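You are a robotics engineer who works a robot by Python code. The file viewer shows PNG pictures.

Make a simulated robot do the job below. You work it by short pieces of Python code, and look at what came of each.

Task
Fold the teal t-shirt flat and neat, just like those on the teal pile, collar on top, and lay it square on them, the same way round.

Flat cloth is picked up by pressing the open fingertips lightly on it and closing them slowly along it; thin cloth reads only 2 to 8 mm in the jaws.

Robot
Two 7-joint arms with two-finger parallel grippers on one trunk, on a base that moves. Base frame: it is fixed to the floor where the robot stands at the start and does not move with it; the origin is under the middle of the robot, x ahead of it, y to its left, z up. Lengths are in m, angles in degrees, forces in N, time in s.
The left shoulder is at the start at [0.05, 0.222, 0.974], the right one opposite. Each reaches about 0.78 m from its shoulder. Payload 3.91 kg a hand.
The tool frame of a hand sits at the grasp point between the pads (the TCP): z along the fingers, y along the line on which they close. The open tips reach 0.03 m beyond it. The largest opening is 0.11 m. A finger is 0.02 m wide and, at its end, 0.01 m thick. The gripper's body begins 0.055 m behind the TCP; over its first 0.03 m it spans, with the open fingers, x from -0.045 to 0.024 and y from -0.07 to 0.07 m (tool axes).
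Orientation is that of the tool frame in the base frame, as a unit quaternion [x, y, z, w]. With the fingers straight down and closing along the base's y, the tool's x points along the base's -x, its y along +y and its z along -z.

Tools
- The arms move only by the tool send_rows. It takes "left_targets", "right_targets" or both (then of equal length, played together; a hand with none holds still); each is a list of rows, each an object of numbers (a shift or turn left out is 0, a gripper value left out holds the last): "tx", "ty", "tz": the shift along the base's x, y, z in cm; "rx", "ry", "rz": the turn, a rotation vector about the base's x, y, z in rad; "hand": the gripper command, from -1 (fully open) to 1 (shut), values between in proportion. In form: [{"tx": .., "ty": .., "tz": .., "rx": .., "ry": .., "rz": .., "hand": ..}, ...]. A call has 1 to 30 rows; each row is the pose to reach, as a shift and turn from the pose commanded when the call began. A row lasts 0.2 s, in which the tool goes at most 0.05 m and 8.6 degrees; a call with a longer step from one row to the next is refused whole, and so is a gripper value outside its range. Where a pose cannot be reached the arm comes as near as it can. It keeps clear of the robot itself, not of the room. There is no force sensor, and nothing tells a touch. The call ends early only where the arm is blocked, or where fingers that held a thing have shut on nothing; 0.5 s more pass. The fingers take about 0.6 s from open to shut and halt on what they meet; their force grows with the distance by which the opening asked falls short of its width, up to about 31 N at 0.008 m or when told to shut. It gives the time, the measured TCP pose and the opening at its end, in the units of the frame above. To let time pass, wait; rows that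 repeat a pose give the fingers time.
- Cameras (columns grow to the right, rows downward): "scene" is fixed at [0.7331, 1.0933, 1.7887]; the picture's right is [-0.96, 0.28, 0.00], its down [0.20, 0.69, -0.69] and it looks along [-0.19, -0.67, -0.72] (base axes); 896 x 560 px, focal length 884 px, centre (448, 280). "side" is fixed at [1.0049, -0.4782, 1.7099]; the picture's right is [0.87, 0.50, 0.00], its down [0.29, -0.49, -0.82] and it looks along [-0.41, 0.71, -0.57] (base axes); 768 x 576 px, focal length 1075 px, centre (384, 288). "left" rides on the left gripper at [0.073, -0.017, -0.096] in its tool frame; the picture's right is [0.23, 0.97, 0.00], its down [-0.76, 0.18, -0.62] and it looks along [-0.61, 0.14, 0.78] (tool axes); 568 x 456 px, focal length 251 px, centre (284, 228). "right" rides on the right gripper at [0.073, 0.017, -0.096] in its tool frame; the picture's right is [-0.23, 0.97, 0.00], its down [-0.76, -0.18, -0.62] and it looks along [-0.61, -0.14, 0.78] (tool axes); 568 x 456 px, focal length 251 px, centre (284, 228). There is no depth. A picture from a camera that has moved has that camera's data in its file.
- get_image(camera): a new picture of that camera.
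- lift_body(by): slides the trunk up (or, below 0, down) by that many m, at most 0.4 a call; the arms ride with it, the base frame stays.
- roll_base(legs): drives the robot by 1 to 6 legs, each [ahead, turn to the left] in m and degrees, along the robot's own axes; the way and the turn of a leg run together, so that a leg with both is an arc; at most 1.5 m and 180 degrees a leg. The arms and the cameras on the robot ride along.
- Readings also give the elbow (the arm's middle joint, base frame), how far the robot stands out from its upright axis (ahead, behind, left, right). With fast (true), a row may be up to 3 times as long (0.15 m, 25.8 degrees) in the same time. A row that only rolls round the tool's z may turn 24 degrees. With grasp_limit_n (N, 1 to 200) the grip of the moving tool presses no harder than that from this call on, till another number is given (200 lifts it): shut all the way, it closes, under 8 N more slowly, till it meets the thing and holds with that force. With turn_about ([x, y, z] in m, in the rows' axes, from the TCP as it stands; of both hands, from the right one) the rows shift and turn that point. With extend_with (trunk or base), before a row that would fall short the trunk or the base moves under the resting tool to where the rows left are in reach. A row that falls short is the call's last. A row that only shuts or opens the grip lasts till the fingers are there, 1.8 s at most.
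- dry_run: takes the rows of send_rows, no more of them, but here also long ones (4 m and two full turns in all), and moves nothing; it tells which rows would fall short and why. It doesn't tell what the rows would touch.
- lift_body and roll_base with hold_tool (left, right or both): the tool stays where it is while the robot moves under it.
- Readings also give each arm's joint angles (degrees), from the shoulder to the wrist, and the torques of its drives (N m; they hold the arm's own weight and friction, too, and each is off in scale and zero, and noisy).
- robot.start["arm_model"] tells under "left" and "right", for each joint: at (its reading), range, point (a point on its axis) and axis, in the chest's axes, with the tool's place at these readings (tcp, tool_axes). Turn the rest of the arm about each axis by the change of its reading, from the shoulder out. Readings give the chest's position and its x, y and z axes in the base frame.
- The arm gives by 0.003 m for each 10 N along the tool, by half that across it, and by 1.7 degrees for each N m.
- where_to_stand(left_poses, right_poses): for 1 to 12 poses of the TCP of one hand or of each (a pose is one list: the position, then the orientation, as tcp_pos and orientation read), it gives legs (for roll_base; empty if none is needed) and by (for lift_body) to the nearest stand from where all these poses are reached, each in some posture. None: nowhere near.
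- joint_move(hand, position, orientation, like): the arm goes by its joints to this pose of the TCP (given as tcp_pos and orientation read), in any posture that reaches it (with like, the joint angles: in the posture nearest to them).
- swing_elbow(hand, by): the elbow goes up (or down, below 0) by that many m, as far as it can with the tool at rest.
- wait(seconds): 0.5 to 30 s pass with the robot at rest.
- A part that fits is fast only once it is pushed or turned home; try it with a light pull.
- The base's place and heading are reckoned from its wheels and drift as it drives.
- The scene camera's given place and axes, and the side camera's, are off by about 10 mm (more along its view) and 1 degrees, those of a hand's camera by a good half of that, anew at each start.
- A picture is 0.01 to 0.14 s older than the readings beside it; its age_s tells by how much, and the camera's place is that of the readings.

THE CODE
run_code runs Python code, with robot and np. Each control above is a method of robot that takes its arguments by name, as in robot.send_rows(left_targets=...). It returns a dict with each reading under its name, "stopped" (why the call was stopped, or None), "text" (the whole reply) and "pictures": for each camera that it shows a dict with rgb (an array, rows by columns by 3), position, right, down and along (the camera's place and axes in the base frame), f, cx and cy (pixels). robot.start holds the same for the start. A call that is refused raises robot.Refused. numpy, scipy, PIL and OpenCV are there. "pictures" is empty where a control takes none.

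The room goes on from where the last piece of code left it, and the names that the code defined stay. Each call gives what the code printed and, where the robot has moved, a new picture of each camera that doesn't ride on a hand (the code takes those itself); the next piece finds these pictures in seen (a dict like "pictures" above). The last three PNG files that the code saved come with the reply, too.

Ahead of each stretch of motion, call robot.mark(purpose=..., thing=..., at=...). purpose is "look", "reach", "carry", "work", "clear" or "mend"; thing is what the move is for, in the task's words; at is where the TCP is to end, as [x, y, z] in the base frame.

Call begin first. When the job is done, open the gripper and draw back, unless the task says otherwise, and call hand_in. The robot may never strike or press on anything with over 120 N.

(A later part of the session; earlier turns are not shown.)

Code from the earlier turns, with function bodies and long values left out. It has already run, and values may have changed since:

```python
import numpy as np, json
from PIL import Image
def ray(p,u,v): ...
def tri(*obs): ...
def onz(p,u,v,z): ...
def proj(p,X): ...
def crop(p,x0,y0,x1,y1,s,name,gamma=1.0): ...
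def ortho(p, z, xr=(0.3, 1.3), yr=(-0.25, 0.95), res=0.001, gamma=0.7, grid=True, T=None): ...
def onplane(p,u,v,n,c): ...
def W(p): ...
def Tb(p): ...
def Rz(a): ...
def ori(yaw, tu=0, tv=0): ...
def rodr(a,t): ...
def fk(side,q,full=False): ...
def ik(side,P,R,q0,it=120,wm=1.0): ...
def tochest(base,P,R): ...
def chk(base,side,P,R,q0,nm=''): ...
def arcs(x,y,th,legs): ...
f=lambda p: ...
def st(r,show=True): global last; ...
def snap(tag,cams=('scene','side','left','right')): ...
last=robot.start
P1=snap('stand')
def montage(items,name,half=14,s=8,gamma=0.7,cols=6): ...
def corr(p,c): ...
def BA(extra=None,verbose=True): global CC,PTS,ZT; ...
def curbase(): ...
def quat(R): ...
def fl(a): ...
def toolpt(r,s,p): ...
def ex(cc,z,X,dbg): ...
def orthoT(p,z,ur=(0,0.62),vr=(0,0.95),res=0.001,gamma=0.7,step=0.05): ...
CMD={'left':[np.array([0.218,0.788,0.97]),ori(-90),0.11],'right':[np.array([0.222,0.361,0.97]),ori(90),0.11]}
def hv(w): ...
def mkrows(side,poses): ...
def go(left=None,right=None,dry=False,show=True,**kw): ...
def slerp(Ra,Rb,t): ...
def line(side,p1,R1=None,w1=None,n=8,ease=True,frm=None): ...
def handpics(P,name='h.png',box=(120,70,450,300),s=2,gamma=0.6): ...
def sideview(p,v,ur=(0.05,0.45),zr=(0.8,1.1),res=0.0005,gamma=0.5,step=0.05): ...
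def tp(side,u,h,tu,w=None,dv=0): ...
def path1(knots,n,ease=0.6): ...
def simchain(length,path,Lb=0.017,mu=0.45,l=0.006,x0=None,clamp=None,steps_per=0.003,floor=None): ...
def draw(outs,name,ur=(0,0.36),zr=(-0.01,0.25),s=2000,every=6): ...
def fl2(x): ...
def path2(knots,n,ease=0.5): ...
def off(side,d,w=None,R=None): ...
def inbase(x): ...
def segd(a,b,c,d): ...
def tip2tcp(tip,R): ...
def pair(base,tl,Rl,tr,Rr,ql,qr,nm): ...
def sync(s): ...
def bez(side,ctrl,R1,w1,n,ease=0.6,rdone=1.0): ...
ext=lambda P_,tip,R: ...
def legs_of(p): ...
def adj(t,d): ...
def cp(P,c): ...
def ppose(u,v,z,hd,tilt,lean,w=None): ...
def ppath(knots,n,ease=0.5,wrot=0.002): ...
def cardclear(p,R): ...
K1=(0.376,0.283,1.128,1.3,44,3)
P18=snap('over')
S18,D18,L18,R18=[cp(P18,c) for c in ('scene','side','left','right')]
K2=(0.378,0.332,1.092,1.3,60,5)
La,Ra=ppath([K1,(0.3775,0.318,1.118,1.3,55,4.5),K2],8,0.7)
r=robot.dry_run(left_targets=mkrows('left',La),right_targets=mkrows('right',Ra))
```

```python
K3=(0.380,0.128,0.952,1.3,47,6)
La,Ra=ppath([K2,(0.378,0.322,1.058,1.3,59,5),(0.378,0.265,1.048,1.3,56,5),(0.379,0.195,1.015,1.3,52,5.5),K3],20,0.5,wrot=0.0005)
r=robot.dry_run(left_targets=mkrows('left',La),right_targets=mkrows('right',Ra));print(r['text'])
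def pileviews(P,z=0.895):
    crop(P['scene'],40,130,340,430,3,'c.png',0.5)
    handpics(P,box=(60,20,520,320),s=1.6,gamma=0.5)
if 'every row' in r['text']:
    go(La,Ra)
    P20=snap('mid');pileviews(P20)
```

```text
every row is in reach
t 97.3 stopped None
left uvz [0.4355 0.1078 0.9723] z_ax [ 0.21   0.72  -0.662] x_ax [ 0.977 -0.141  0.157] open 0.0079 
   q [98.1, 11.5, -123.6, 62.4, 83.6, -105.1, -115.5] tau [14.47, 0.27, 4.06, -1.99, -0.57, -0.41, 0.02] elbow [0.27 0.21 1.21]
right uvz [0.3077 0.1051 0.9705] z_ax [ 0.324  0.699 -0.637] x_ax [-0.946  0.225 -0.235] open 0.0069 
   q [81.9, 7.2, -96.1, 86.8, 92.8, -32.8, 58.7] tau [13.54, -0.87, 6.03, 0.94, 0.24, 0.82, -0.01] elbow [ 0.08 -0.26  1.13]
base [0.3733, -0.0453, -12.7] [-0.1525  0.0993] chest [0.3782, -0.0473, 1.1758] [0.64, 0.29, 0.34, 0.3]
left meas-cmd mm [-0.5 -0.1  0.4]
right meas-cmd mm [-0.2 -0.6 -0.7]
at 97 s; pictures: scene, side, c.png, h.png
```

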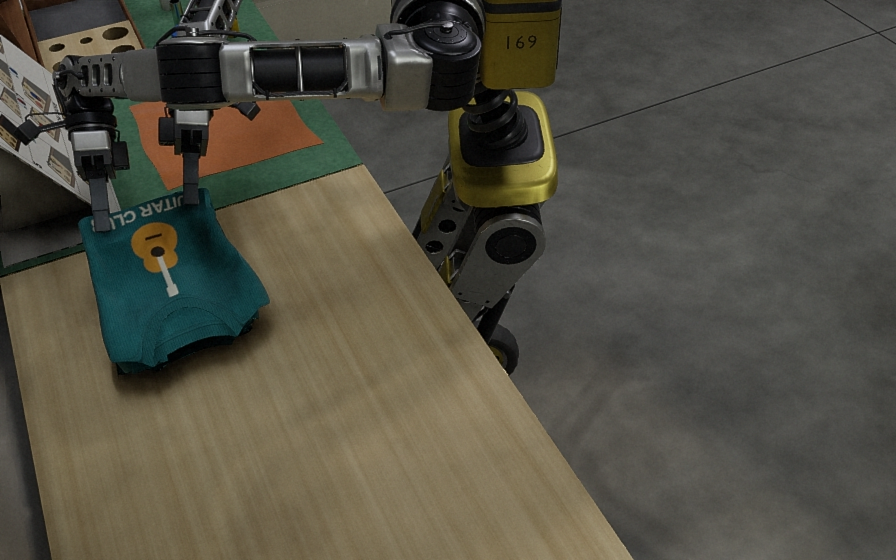

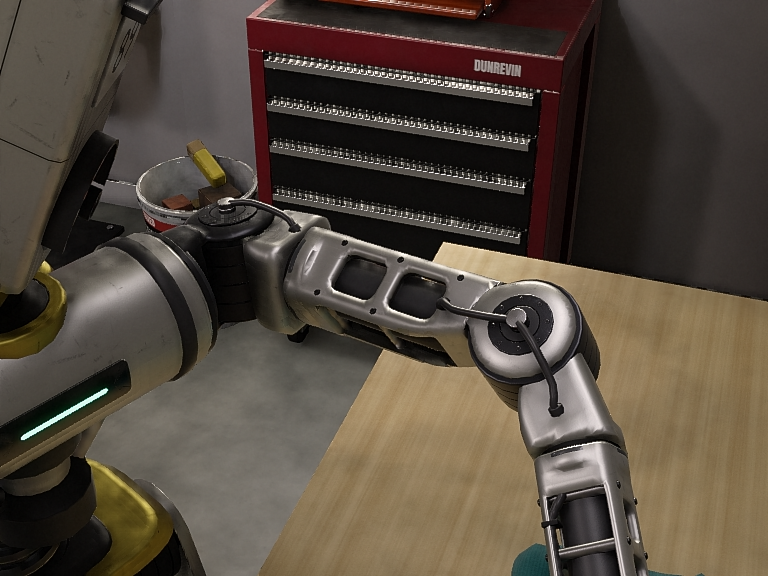

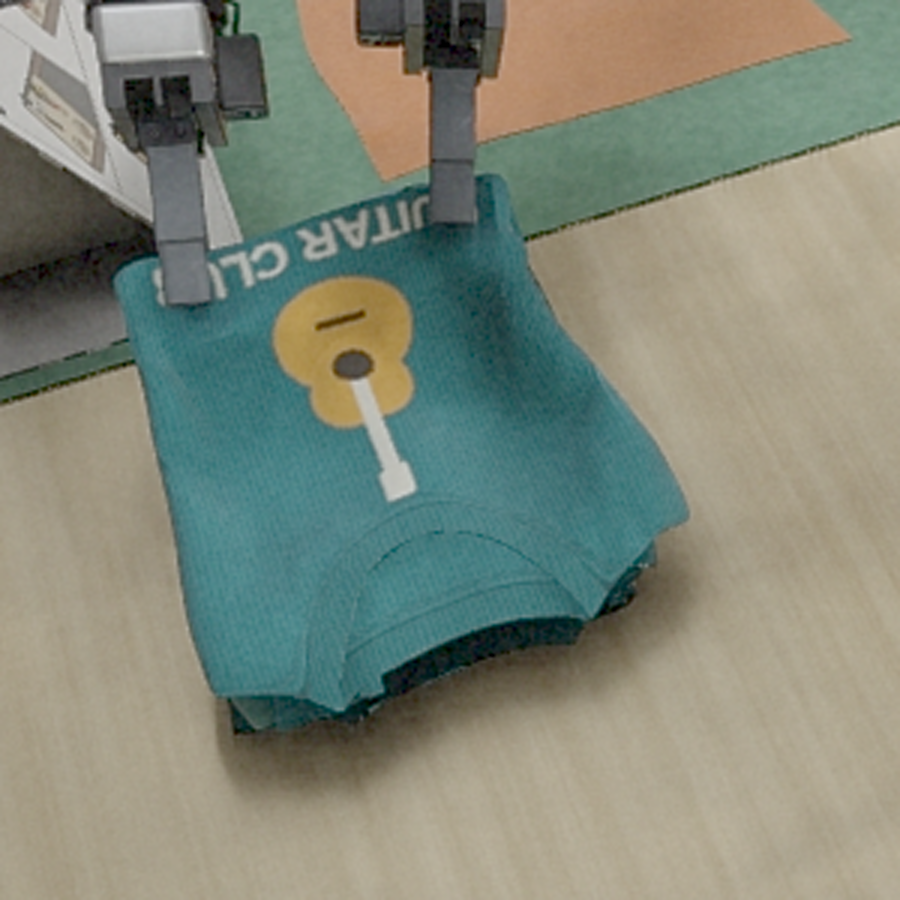

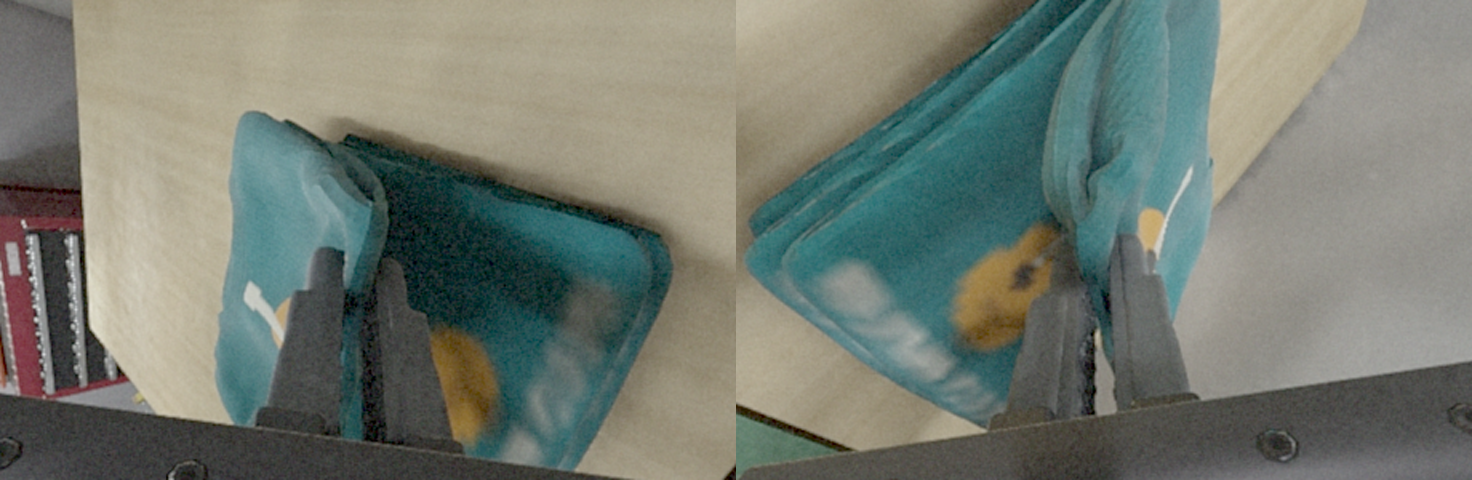

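```python
S20,L20,R20=[cp(P20,c) for c in ('scene','left','right')]
Image.fromarray(np.hstack([orthoT(p,0.866,(0.22,0.54),(0.0,0.38),0.0006) for p in (L20,R20)])).save('a.png')
Image.fromarray(np.hstack([orthoT(S20,0.895,(0.22,0.54),(0.0,0.38),0.0006),orthoT(cp(P1,'scene'),0.873,(0.22,0.54),(0.0,0.38),0.0006)])).save('b.png')
crop(R20,130,0,420,260,3.6,'c.png',0.5)
```

```text
at 97 s; pictures: a.png, b.png, c.png
```

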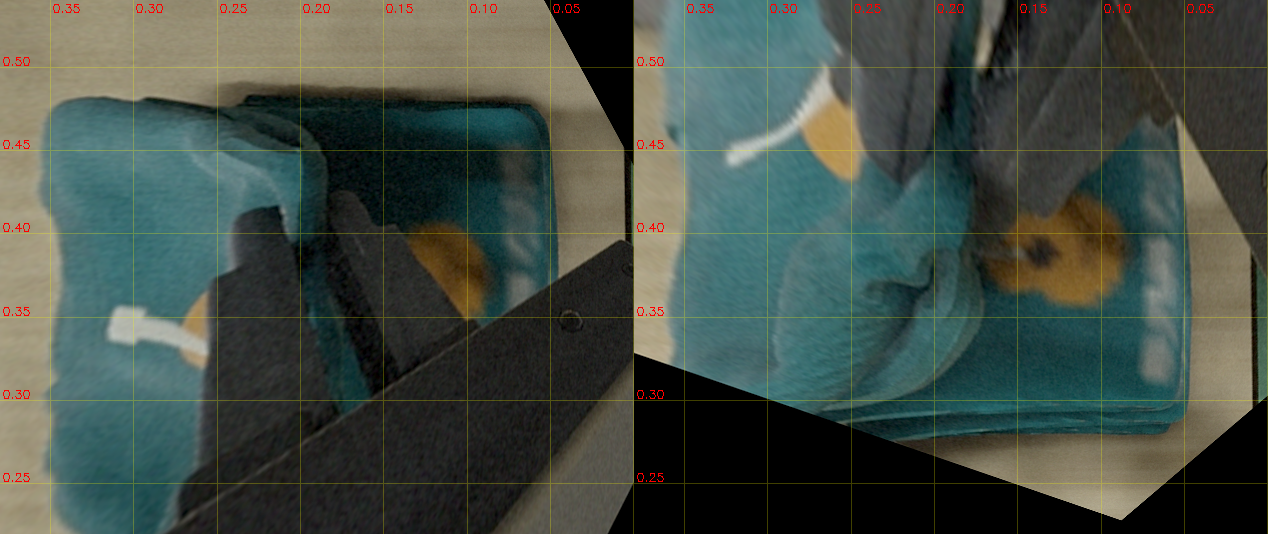

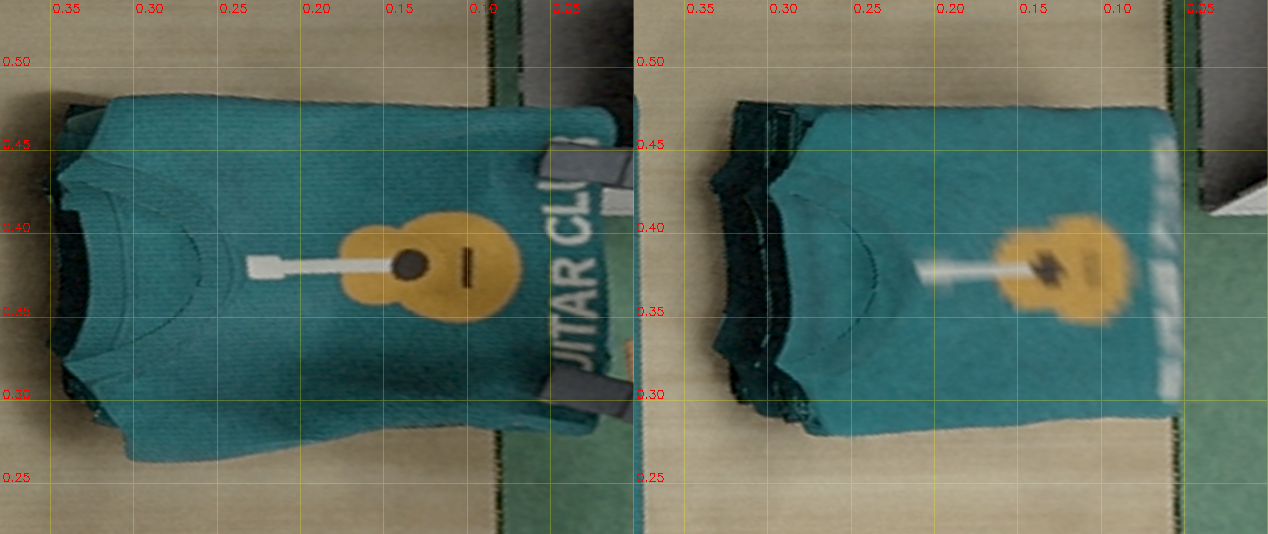

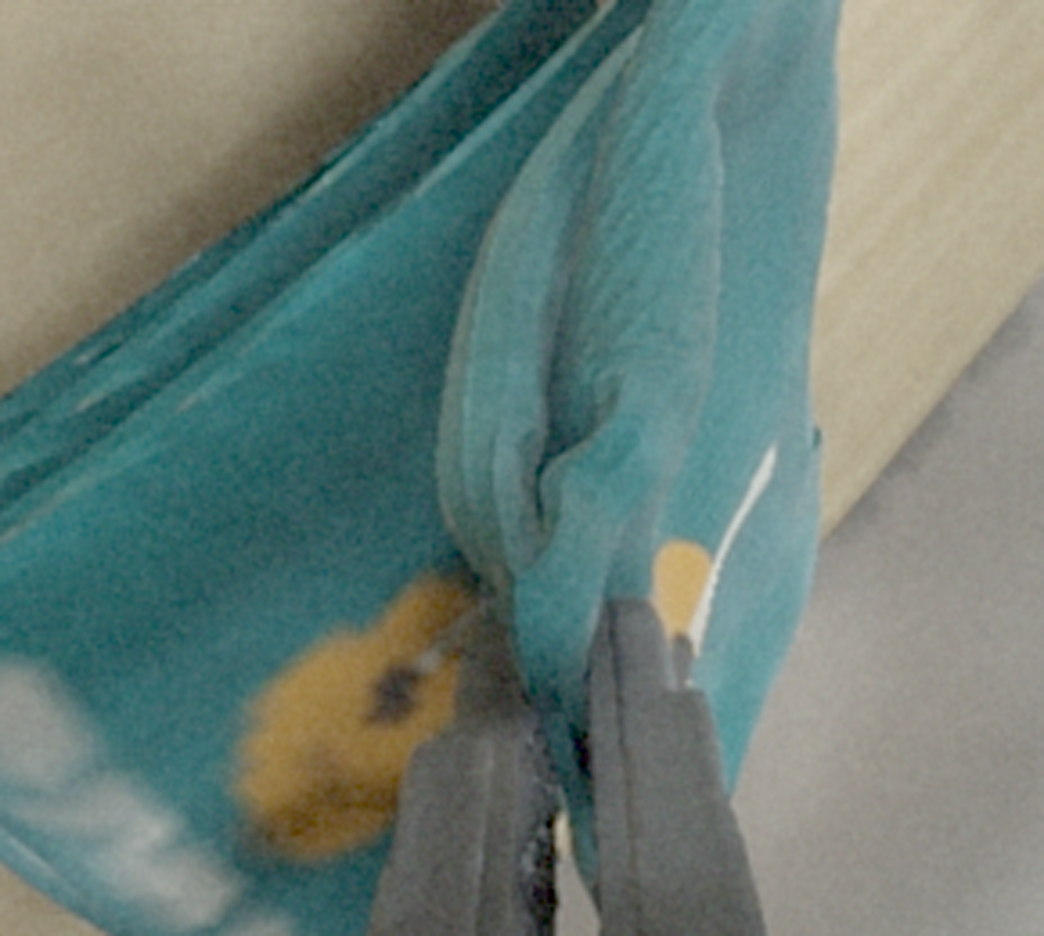

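```python
K4=(0.382,0.076,0.897,1.3,42,7)
a,_=ppose(*K4);print(cardclear(a[0],a[1]))
La,Ra=ppath([K3,(0.381,0.098,0.917,1.3,44,6.5),K4],9,0.7,wrot=0.0005)
r=robot.dry_run(left_targets=mkrows('left',La),right_targets=mkrows('right',Ra));print(r['text'])
if 'every row' in r['text']:
    go(La,Ra)
    P21=snap('laid');handpics(P21,box=(60,0,520,320),s=1.6,gamma=0.5);crop(P21['scene'],40,130,340,430,3,'c.png',0.5)
    Image.fromarray(np.hstack([orthoT(cp(P21,'scene'),0.895,(0.22,0.54),(0.0,0.38),0.0006),orthoT(cp(P1,'scene'),0.873,(0.22,0.54),(0.0,0.38),0.0006)])).save('b.png')
```

```text
(np.float64(0.018), (0.024, np.float64(0.07), -0.055, 0))
every row is in reach
t 101.6 stopped None
left uvz [0.4371 0.0582 0.9191] z_ax [ 0.231  0.656 -0.718] x_ax [ 0.973 -0.144  0.181] open 0.0079 
   q [90.5, 2.6, -123.4, 48.5, 83.6, -98.6, -116.5] tau [14.54, -0.11, 3.39, -2.22, -0.54, -0.24, -0.06] elbow [0.26 0.16 1.16]
right uvz [0.309  0.0563 0.9182] z_ax [ 0.344  0.635 -0.692] x_ax [-0.939  0.217 -0.267] open 0.0069 
   q [79.6, 12.0, -100.1, 86.6, 91.0, -31.7, 53.7] tau [12.96, -0.62, 5.16, 0.91, 0.18, 0.23, -0.05] elbow [ 0.06 -0.28  1.12]
base [0.3733, -0.0452, -12.7] [-0.1525  0.0994] chest [0.3781, -0.0472, 1.1733] [0.65, 0.29, 0.29, 0.33]
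left meas-cmd mm [-0.4  0.4  0.5]
right meas-cmd mm [-0.4  0.7  0.4]
at 102 s; pictures: scene, side, h.png, c.png, b.png
```

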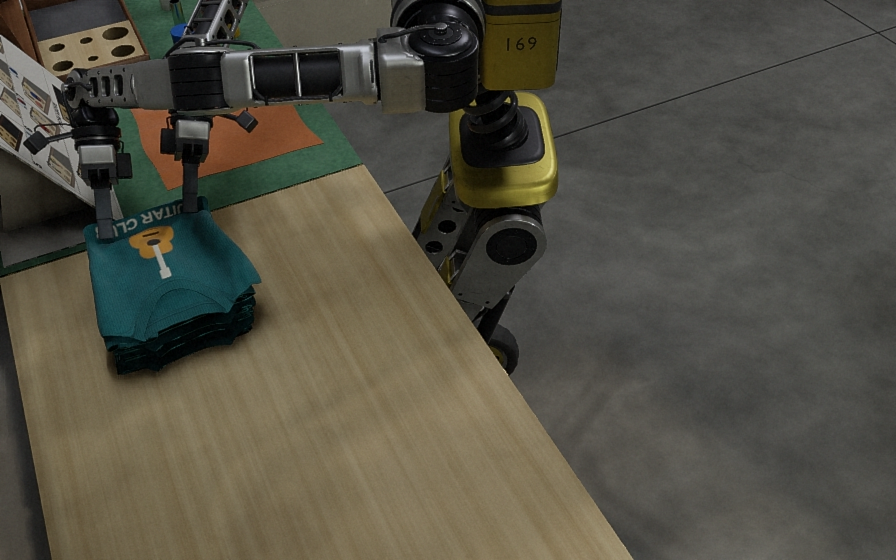

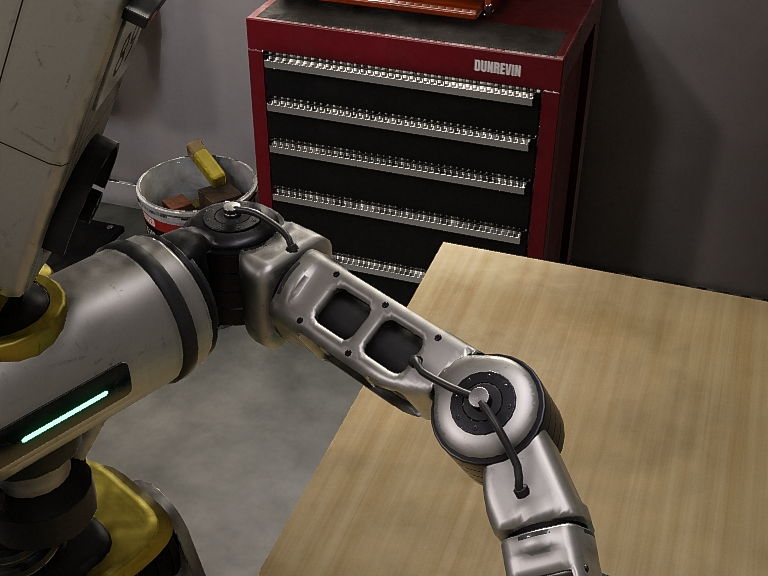

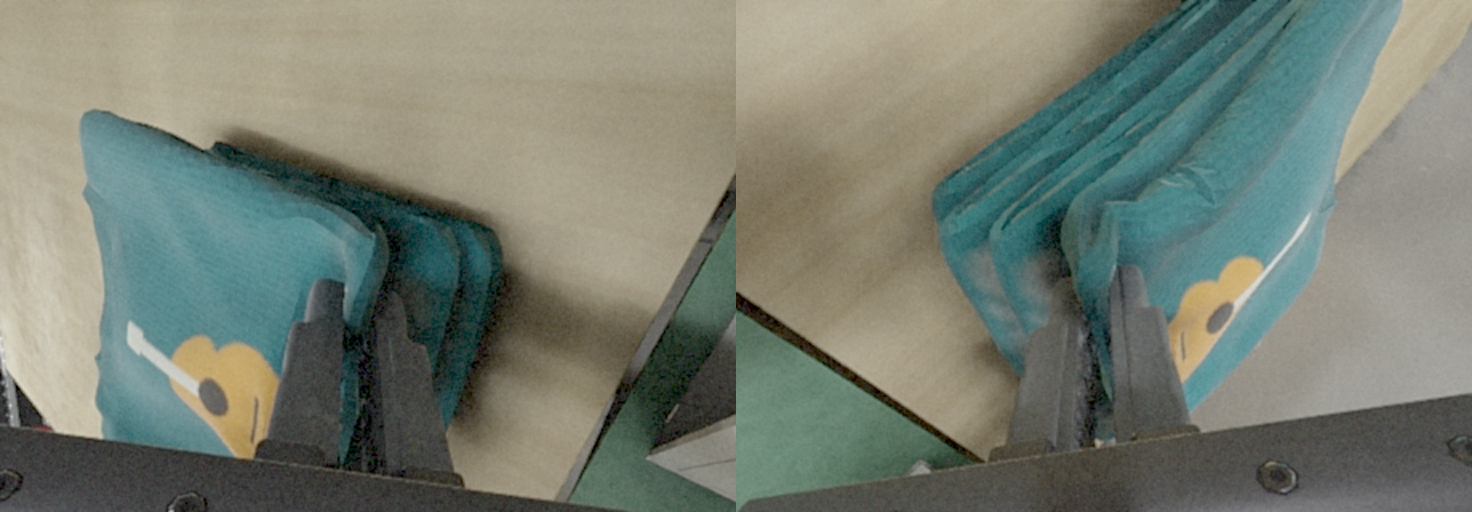

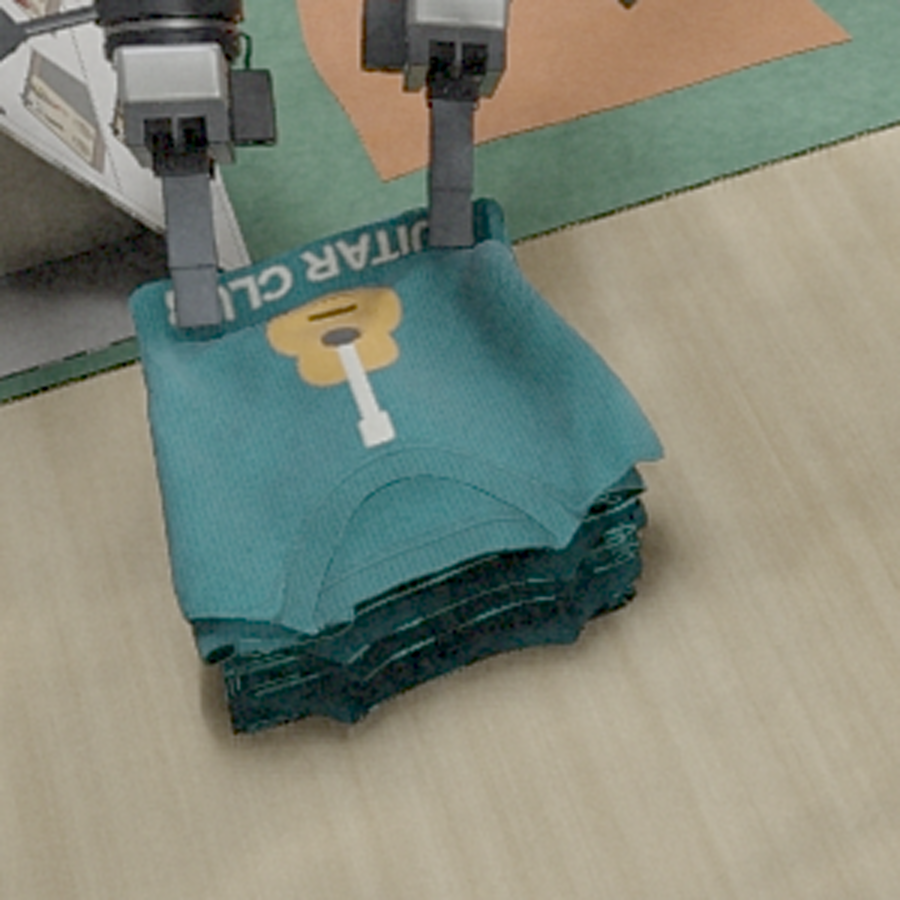

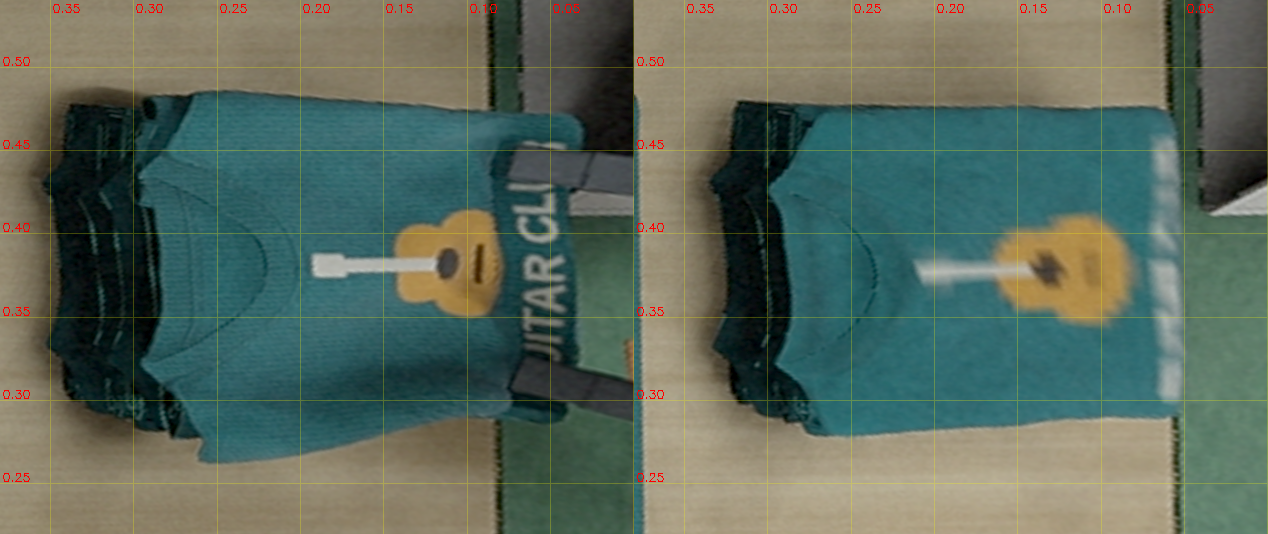

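```python
robot.mark(purpose='clear',thing='teal t-shirt',at=fl(W([0.40,0.05,1.05])))
def relseq(side):
    p,R,_=CMD[side];ax=R[:,2];out=[]
    for back,dv,dz,w in ((0,0,0,0.019),(0.004,-0.002,0,0.024),(0.012,-0.005,0,0.024),(0.022,-0.008,0,0.024),(0.032,-0.010,0.002,0.024),(0.04,-0.010,0.01,0.024),(0.045,-0.008,0.026,0.024),(0.047,0.0,0.05,0.024)):
        out.append((p-back*ax+[0,dv,dz],R,w))
    return out
La,Ra=relseq('left'),relseq('right')
print([cardclear(p,R)[0] for p,R,w in La])
r=robot.dry_run(left_targets=mkrows('left',La),right_targets=mkrows('right',Ra));print(r['text'])
if 'every row' in r['text']:
    go(La,Ra)
    P22=snap('rel2');handpics(P22,box=(60,0,520,320),s=1.6,gamma=0.5);crop(P22['scene'],40,130,340,430,3,'c.png',0.5)
    Image.fromarray(np.hstack([orthoT(cp(P22,c),0.9,(0.22,0.54),(0.0,0.38),0.0008) for c in ('scene','left','right')])).save('b.png')
```

```text
[np.float64(0.018), np.float64(0.019), np.float64(0.021), np.float64(0.026), np.float64(0.032), np.float64(0.041), np.float64(0.053), np.float64(0.066)]
every row is in reach
t 104.1 stopped None
left uvz [0.4257 0.027  1.0029] z_ax [ 0.232  0.655 -0.72 ] x_ax [ 0.973 -0.145  0.181] open 0.0241 
   q [98.9, -0.6, -120.7, 48.3, 87.7, -106.4, -119.3] tau [14.45, 0.66, 3.05, -2.8, -0.48, -0.35, -0.08] elbow [0.25 0.15 1.21]
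right uvz [0.2926 0.0256 1.0005] z_ax [ 0.342  0.636 -0.692] x_ax [-0.94   0.217 -0.265] open 0.0241 
   q [88.4, 20.0, -95.7, 96.8, 96.5, -38.3, 56.3] tau [13.14, 0.5, 6.37, 1.01, 0.33, 0.69, -0.08] elbow [ 0.04 -0.32  1.16]
base [0.3733, -0.0453, -12.7] [-0.1525  0.0993] chest [0.3782, -0.0474, 1.1733] [0.65, 0.29, 0.29, 0.36]
left meas-cmd mm [-1.1 -0.   0.4]
right meas-cmd mm [-0.6 -0.3  0.1]
at 104 s; pictures: scene, side, h.png, c.png, b.png
```

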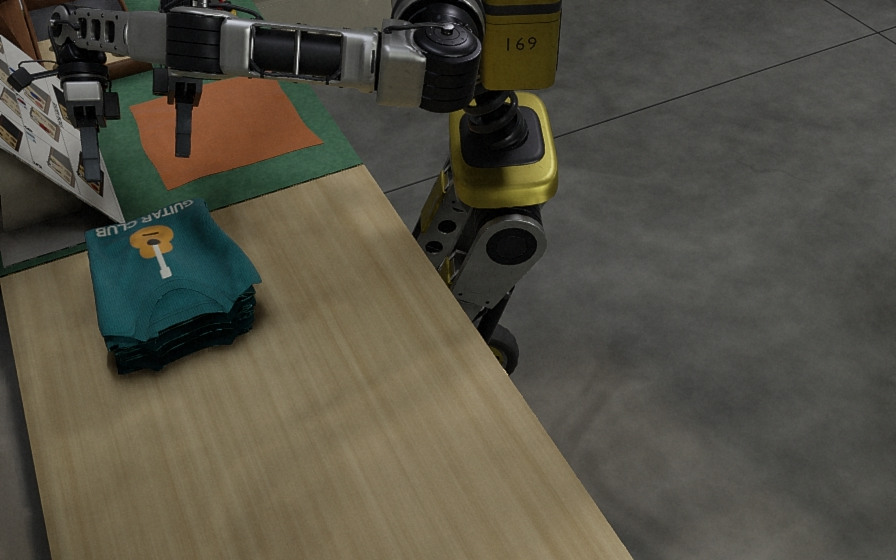

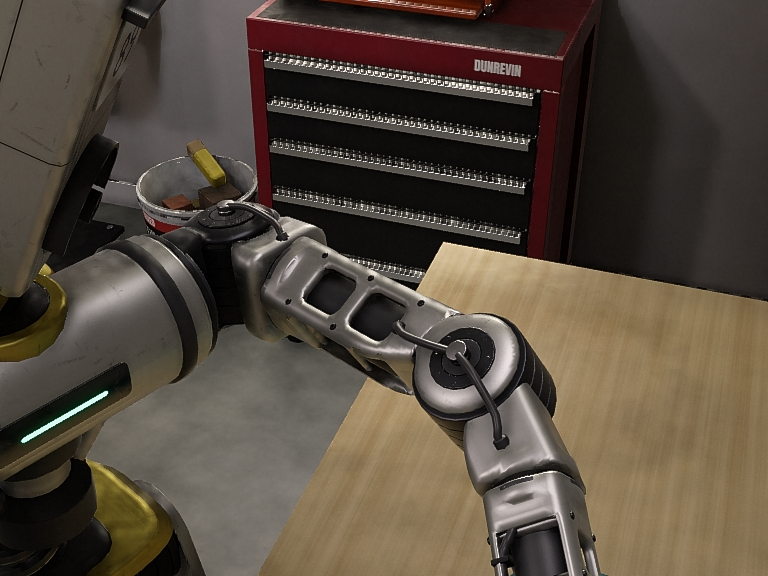

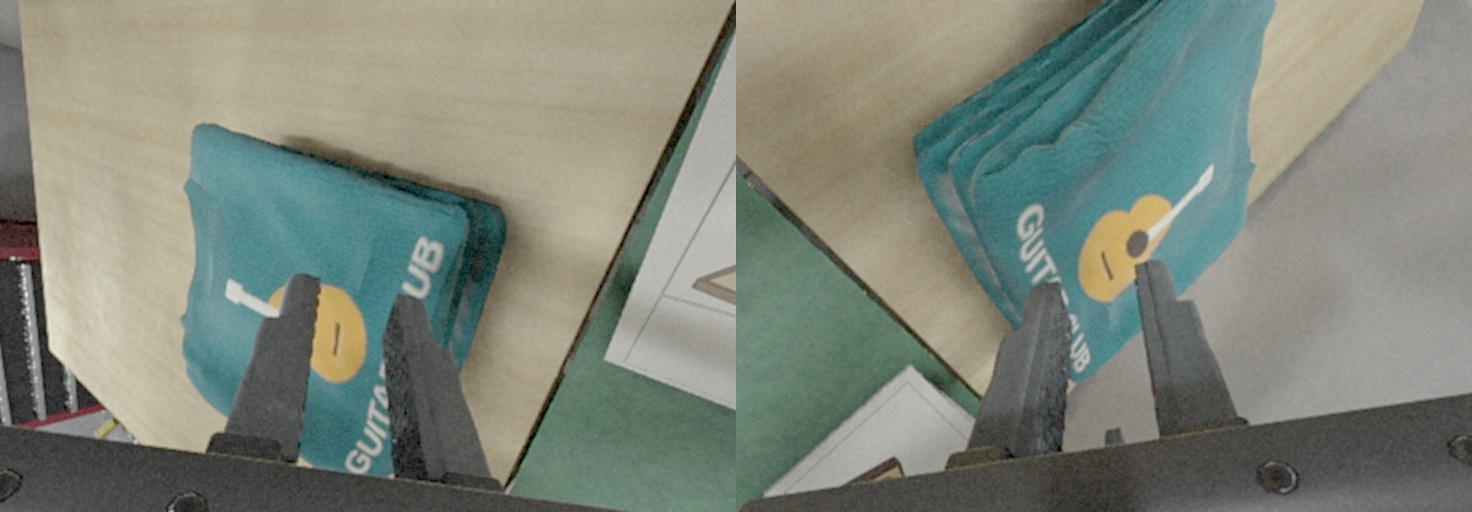

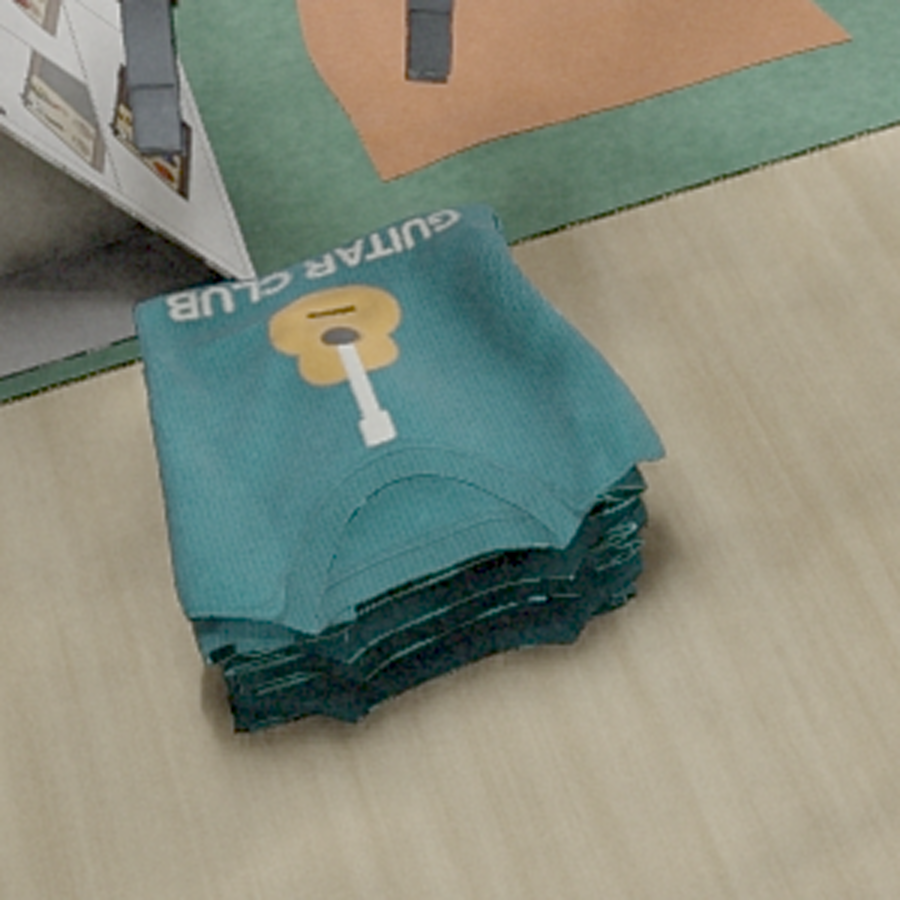

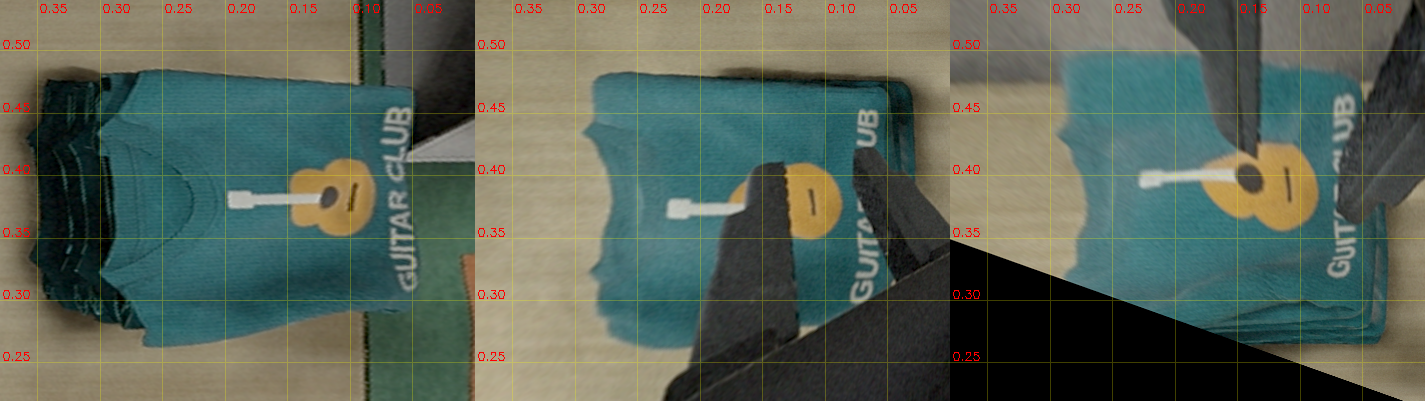

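```python
S22,L22,R22=[cp(P22,c) for c in ('scene','left','right')]
s_=lambda x,y:(S22,40+x/3,130+y/3);l_=lambda x,y:(L22,60+x/1.6,y/1.6);r_=lambda x,y:(R22,60+(x-736)/1.6,y/1.6)
for nm,obs in dict(hole=[s_(341,336),r_(1137,243)],bridge=[s_(332,313),l_(336,338),r_(1107,265)],head=[s_(378,430),l_(235,292),r_(1206,176)],B=[s_(180,305),l_(427,250)],G=[s_(445,218),r_(1031,220)],colF=[s_(318,634),l_(185,187),r_(1255,168)],colN=[s_(563,548),l_(181,321)],shF=[s_(188,616),l_(196,128)]).items():
    x,e=tri(*obs);print(nm,Tb(x),e)
crop(R22,150,0,420,260,4,'a.png',0.55);crop(L22,150,50,400,310,4,'b.png',0.55);crop(S22,70,185,280,390,5,'c.png',0.5)
```

```text
hole [0.3818 0.1291 0.9109] [0.0002, 0.0002]
bridge [0.3824 0.1052 0.9064] [0.0006, 0.0005, 0.0008]
head [0.3795 0.2011 0.9116] [0.0007, 0.001, 0.0008]
B [0.4479 0.0643 0.9043] [0.0003, 0.0003]
G [0.3156 0.0643 0.9101] [0.0007, 0.0007]
colF [0.4341 0.2974 0.897 ] [0.0017, 0.0007, 0.0022]
colN [0.3196 0.2944 0.8953] [0.0022, 0.0022]
shF [0.4795 0.272  0.9054] [0.0024, 0.0024]
at 104 s; pictures: a.png, b.png, c.png
```

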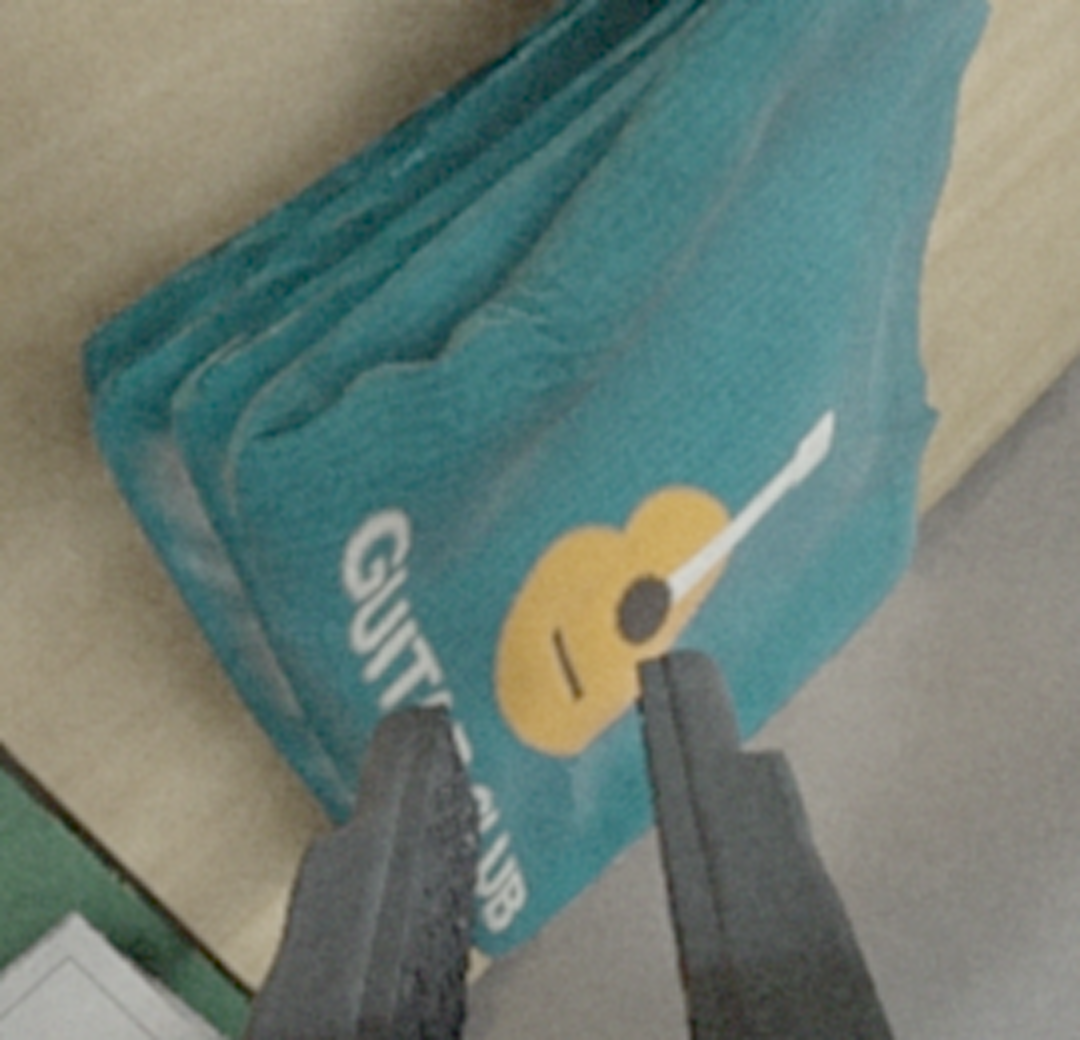

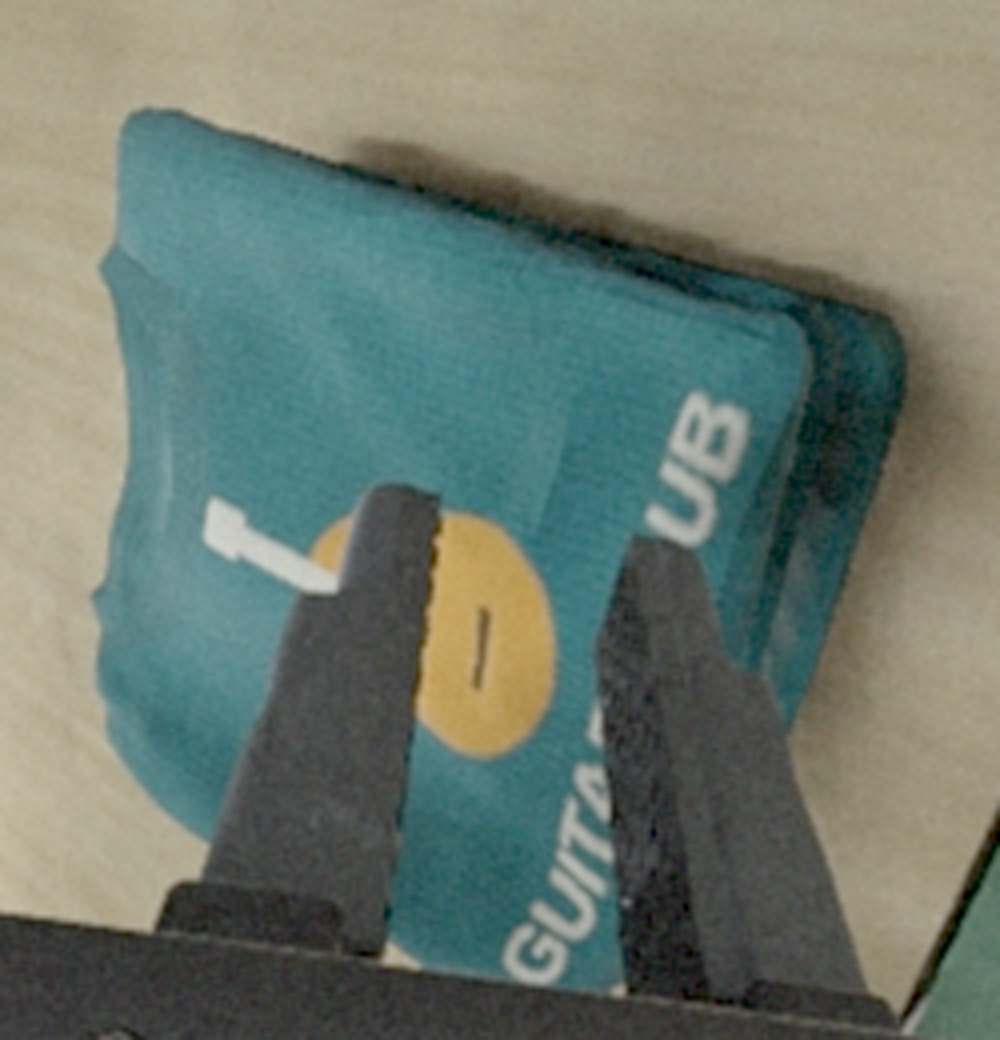

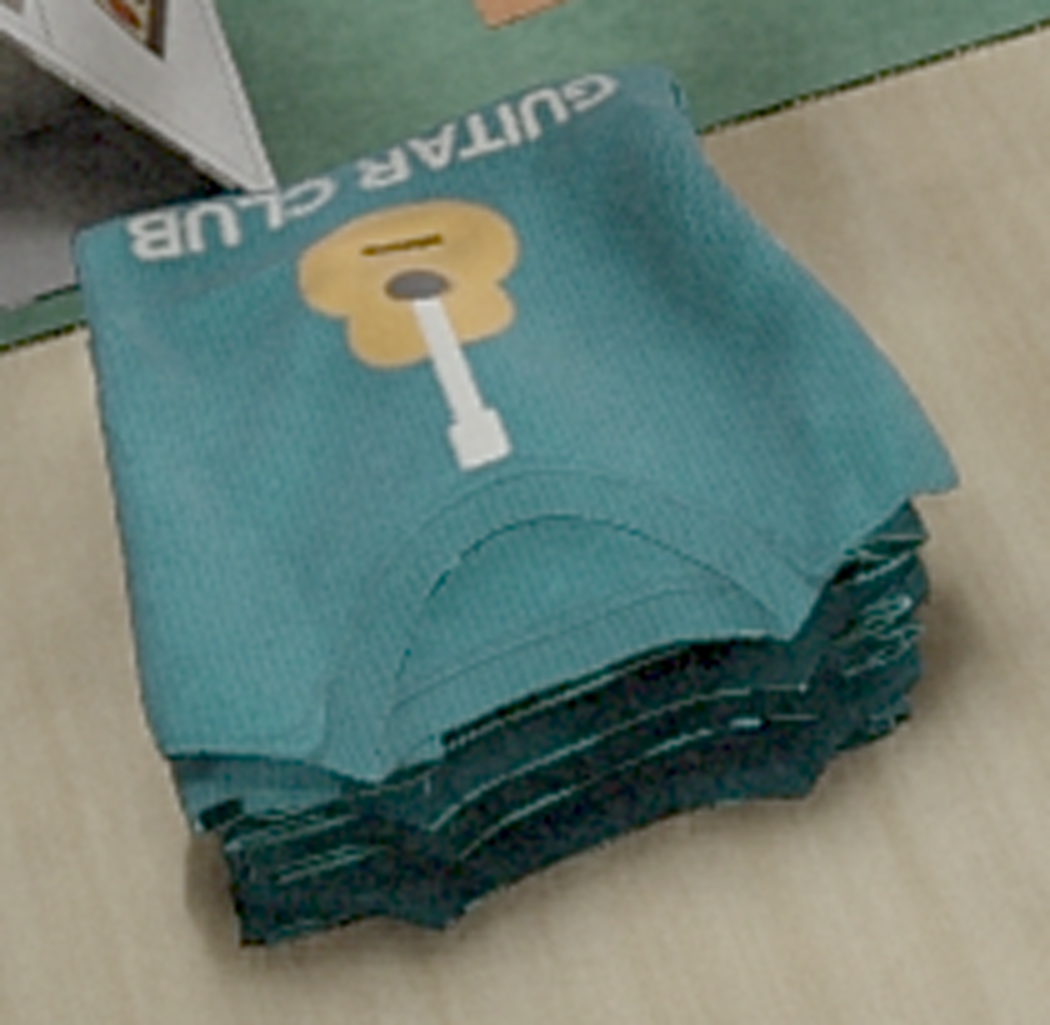

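```python
RLv=Rz(1.3)@ori(-180,5,0);RRv=ori(10,25,40)
Lp=bez('left',[[0.40,0.06,1.07],[0.33,0.2,1.07],[0.275,0.23,1.03]],RLv,0.05,14)
Rp=bez('right',[[0.25,0.02,1.02],[0.17,0.04,0.98]],RRv,0.06,14)
r=robot.dry_run(left_targets=mkrows('left',Lp),right_targets=mkrows('right',Rp));print(r['text'])
ql,qr=last['left_joint angles'],last['right_joint angles'];b=curbase()
for i in (3,6,9,13):
    ql,qr=pair(b,Lp[i][0]+0.03*Lp[i][1][:,2],Lp[i][1],Rp[i][0]+0.03*Rp[i][1][:,2],Rp[i][1],ql,qr,str(i))
if 'every row' in r['text']:
    robot.mark(purpose='clear',thing='teal t-shirt',at=fl(W(Lp[-1][0])))
    go(Lp,Rp)
    P23=snap('over2');handpics(P23,box=(0,0,568,320),s=1.3,gamma=0.55)
    Image.fromarray(np.hstack([orthoT(cp(P23,c),0.902,(0.22,0.54),(0.0,0.38),0.0006) for c in ('left','scene')])).save('b.png')
```

```text
every row is in reach
3       left  err 0.0000 q [ 113.   13. -124.   73.  100.  -99. -110.] margin 16.0 elbow [0.26 0.22 1.28]
3       right err 0.0000 q [ 69.  21. -72. 104.  77. -58.  59.] margin 40.0 elbow [ 0.02 -0.31  1.08]
    wrist-wrist 0.182 Lfore-Rwrist 0.182 Lfore-Rhand 0.174 Rfore-Lhand 0.182 fore-fore 0.182
6       left  err 0.0000 q [ 120.   34. -119.   98.  100.  -95. -103.] margin 20.0 elbow [0.25 0.33 1.29]
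6       right err 0.0000 q [ 67.  24. -72. 112.  71. -59.  64.] margin 32.0 elbow [ 0.01 -0.32  1.07]
    wrist-wrist 0.242 Lfore-Rwrist 0.242 Lfore-Rhand 0.225 Rfore-Lhand 0.242 fore-fore 0.242
9       left  err 0.0000 q [ 121.   57. -114.  118.   97.  -93. -100.] margin 22.0 elbow [0.22 0.44 1.26]
9       right err 0.0000 q [ 64.  26. -73. 121.  63. -60.  69.] margin 23.0 elbow [-0.   -0.33  1.06]
    wrist-wrist 0.312 Lfore-Rwrist 0.312 Lfore-Rhand 0.282 Rfore-Lhand 0.309 fore-fore 0.312
13      left  err 0.0000 q [ 113.   75. -105.  130.   94.  -91. -101.] margin 14.0 elbow [0.18 0.51 1.21]
13      right err 0.0000 q [ 59.  27. -75. 129.  54. -63.  72.] margin 15.0 elbow [-0.01 -0.33  1.04]
    wrist-wrist 0.361 Lfore-Rwrist 0.361 Lfore-Rhand 0.317 Rfore-Lhand 0.349 fore-fore 0.361
t 107.4 stopped None
left uvz [0.2748 0.2299 1.0301] z_ax [ 0.086  0.001 -0.996] x_ax [0.996 0.024 0.086] open 0.0502 
   q [118.3, 74.2, -110.6, 130.1, 95.3, -89.4, -101.2] tau [5.69, -3.15, 5.02, -1.2, -0.18, 0.12, -0.13] elbow [0.18 0.51 1.21]
right uvz [0.1696 0.04   0.98  ] z_ax [ 0.425  0.586 -0.69 ] x_ax [-0.892  0.141 -0.429] open 0.0601 
   q [88.2, 28.0, -102.3, 128.8, 52.6, -40.7, 93.2] tau [11.04, 0.39, 5.29, 1.08, -0.09, 0.58, -0.07] elbow [ 0.01 -0.35  1.16]
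base [0.3733, -0.0453, -12.7] [-0.1525  0.0993] chest [0.3782, -0.0474, 1.1732] [0.42, 0.29, 0.57, 0.41]
left meas-cmd mm [-0.2 -0.1  0.1]
right meas-cmd mm [-0.4  0.   0. ]
at 107 s; pictures: scene, side, h.png, b.png
```

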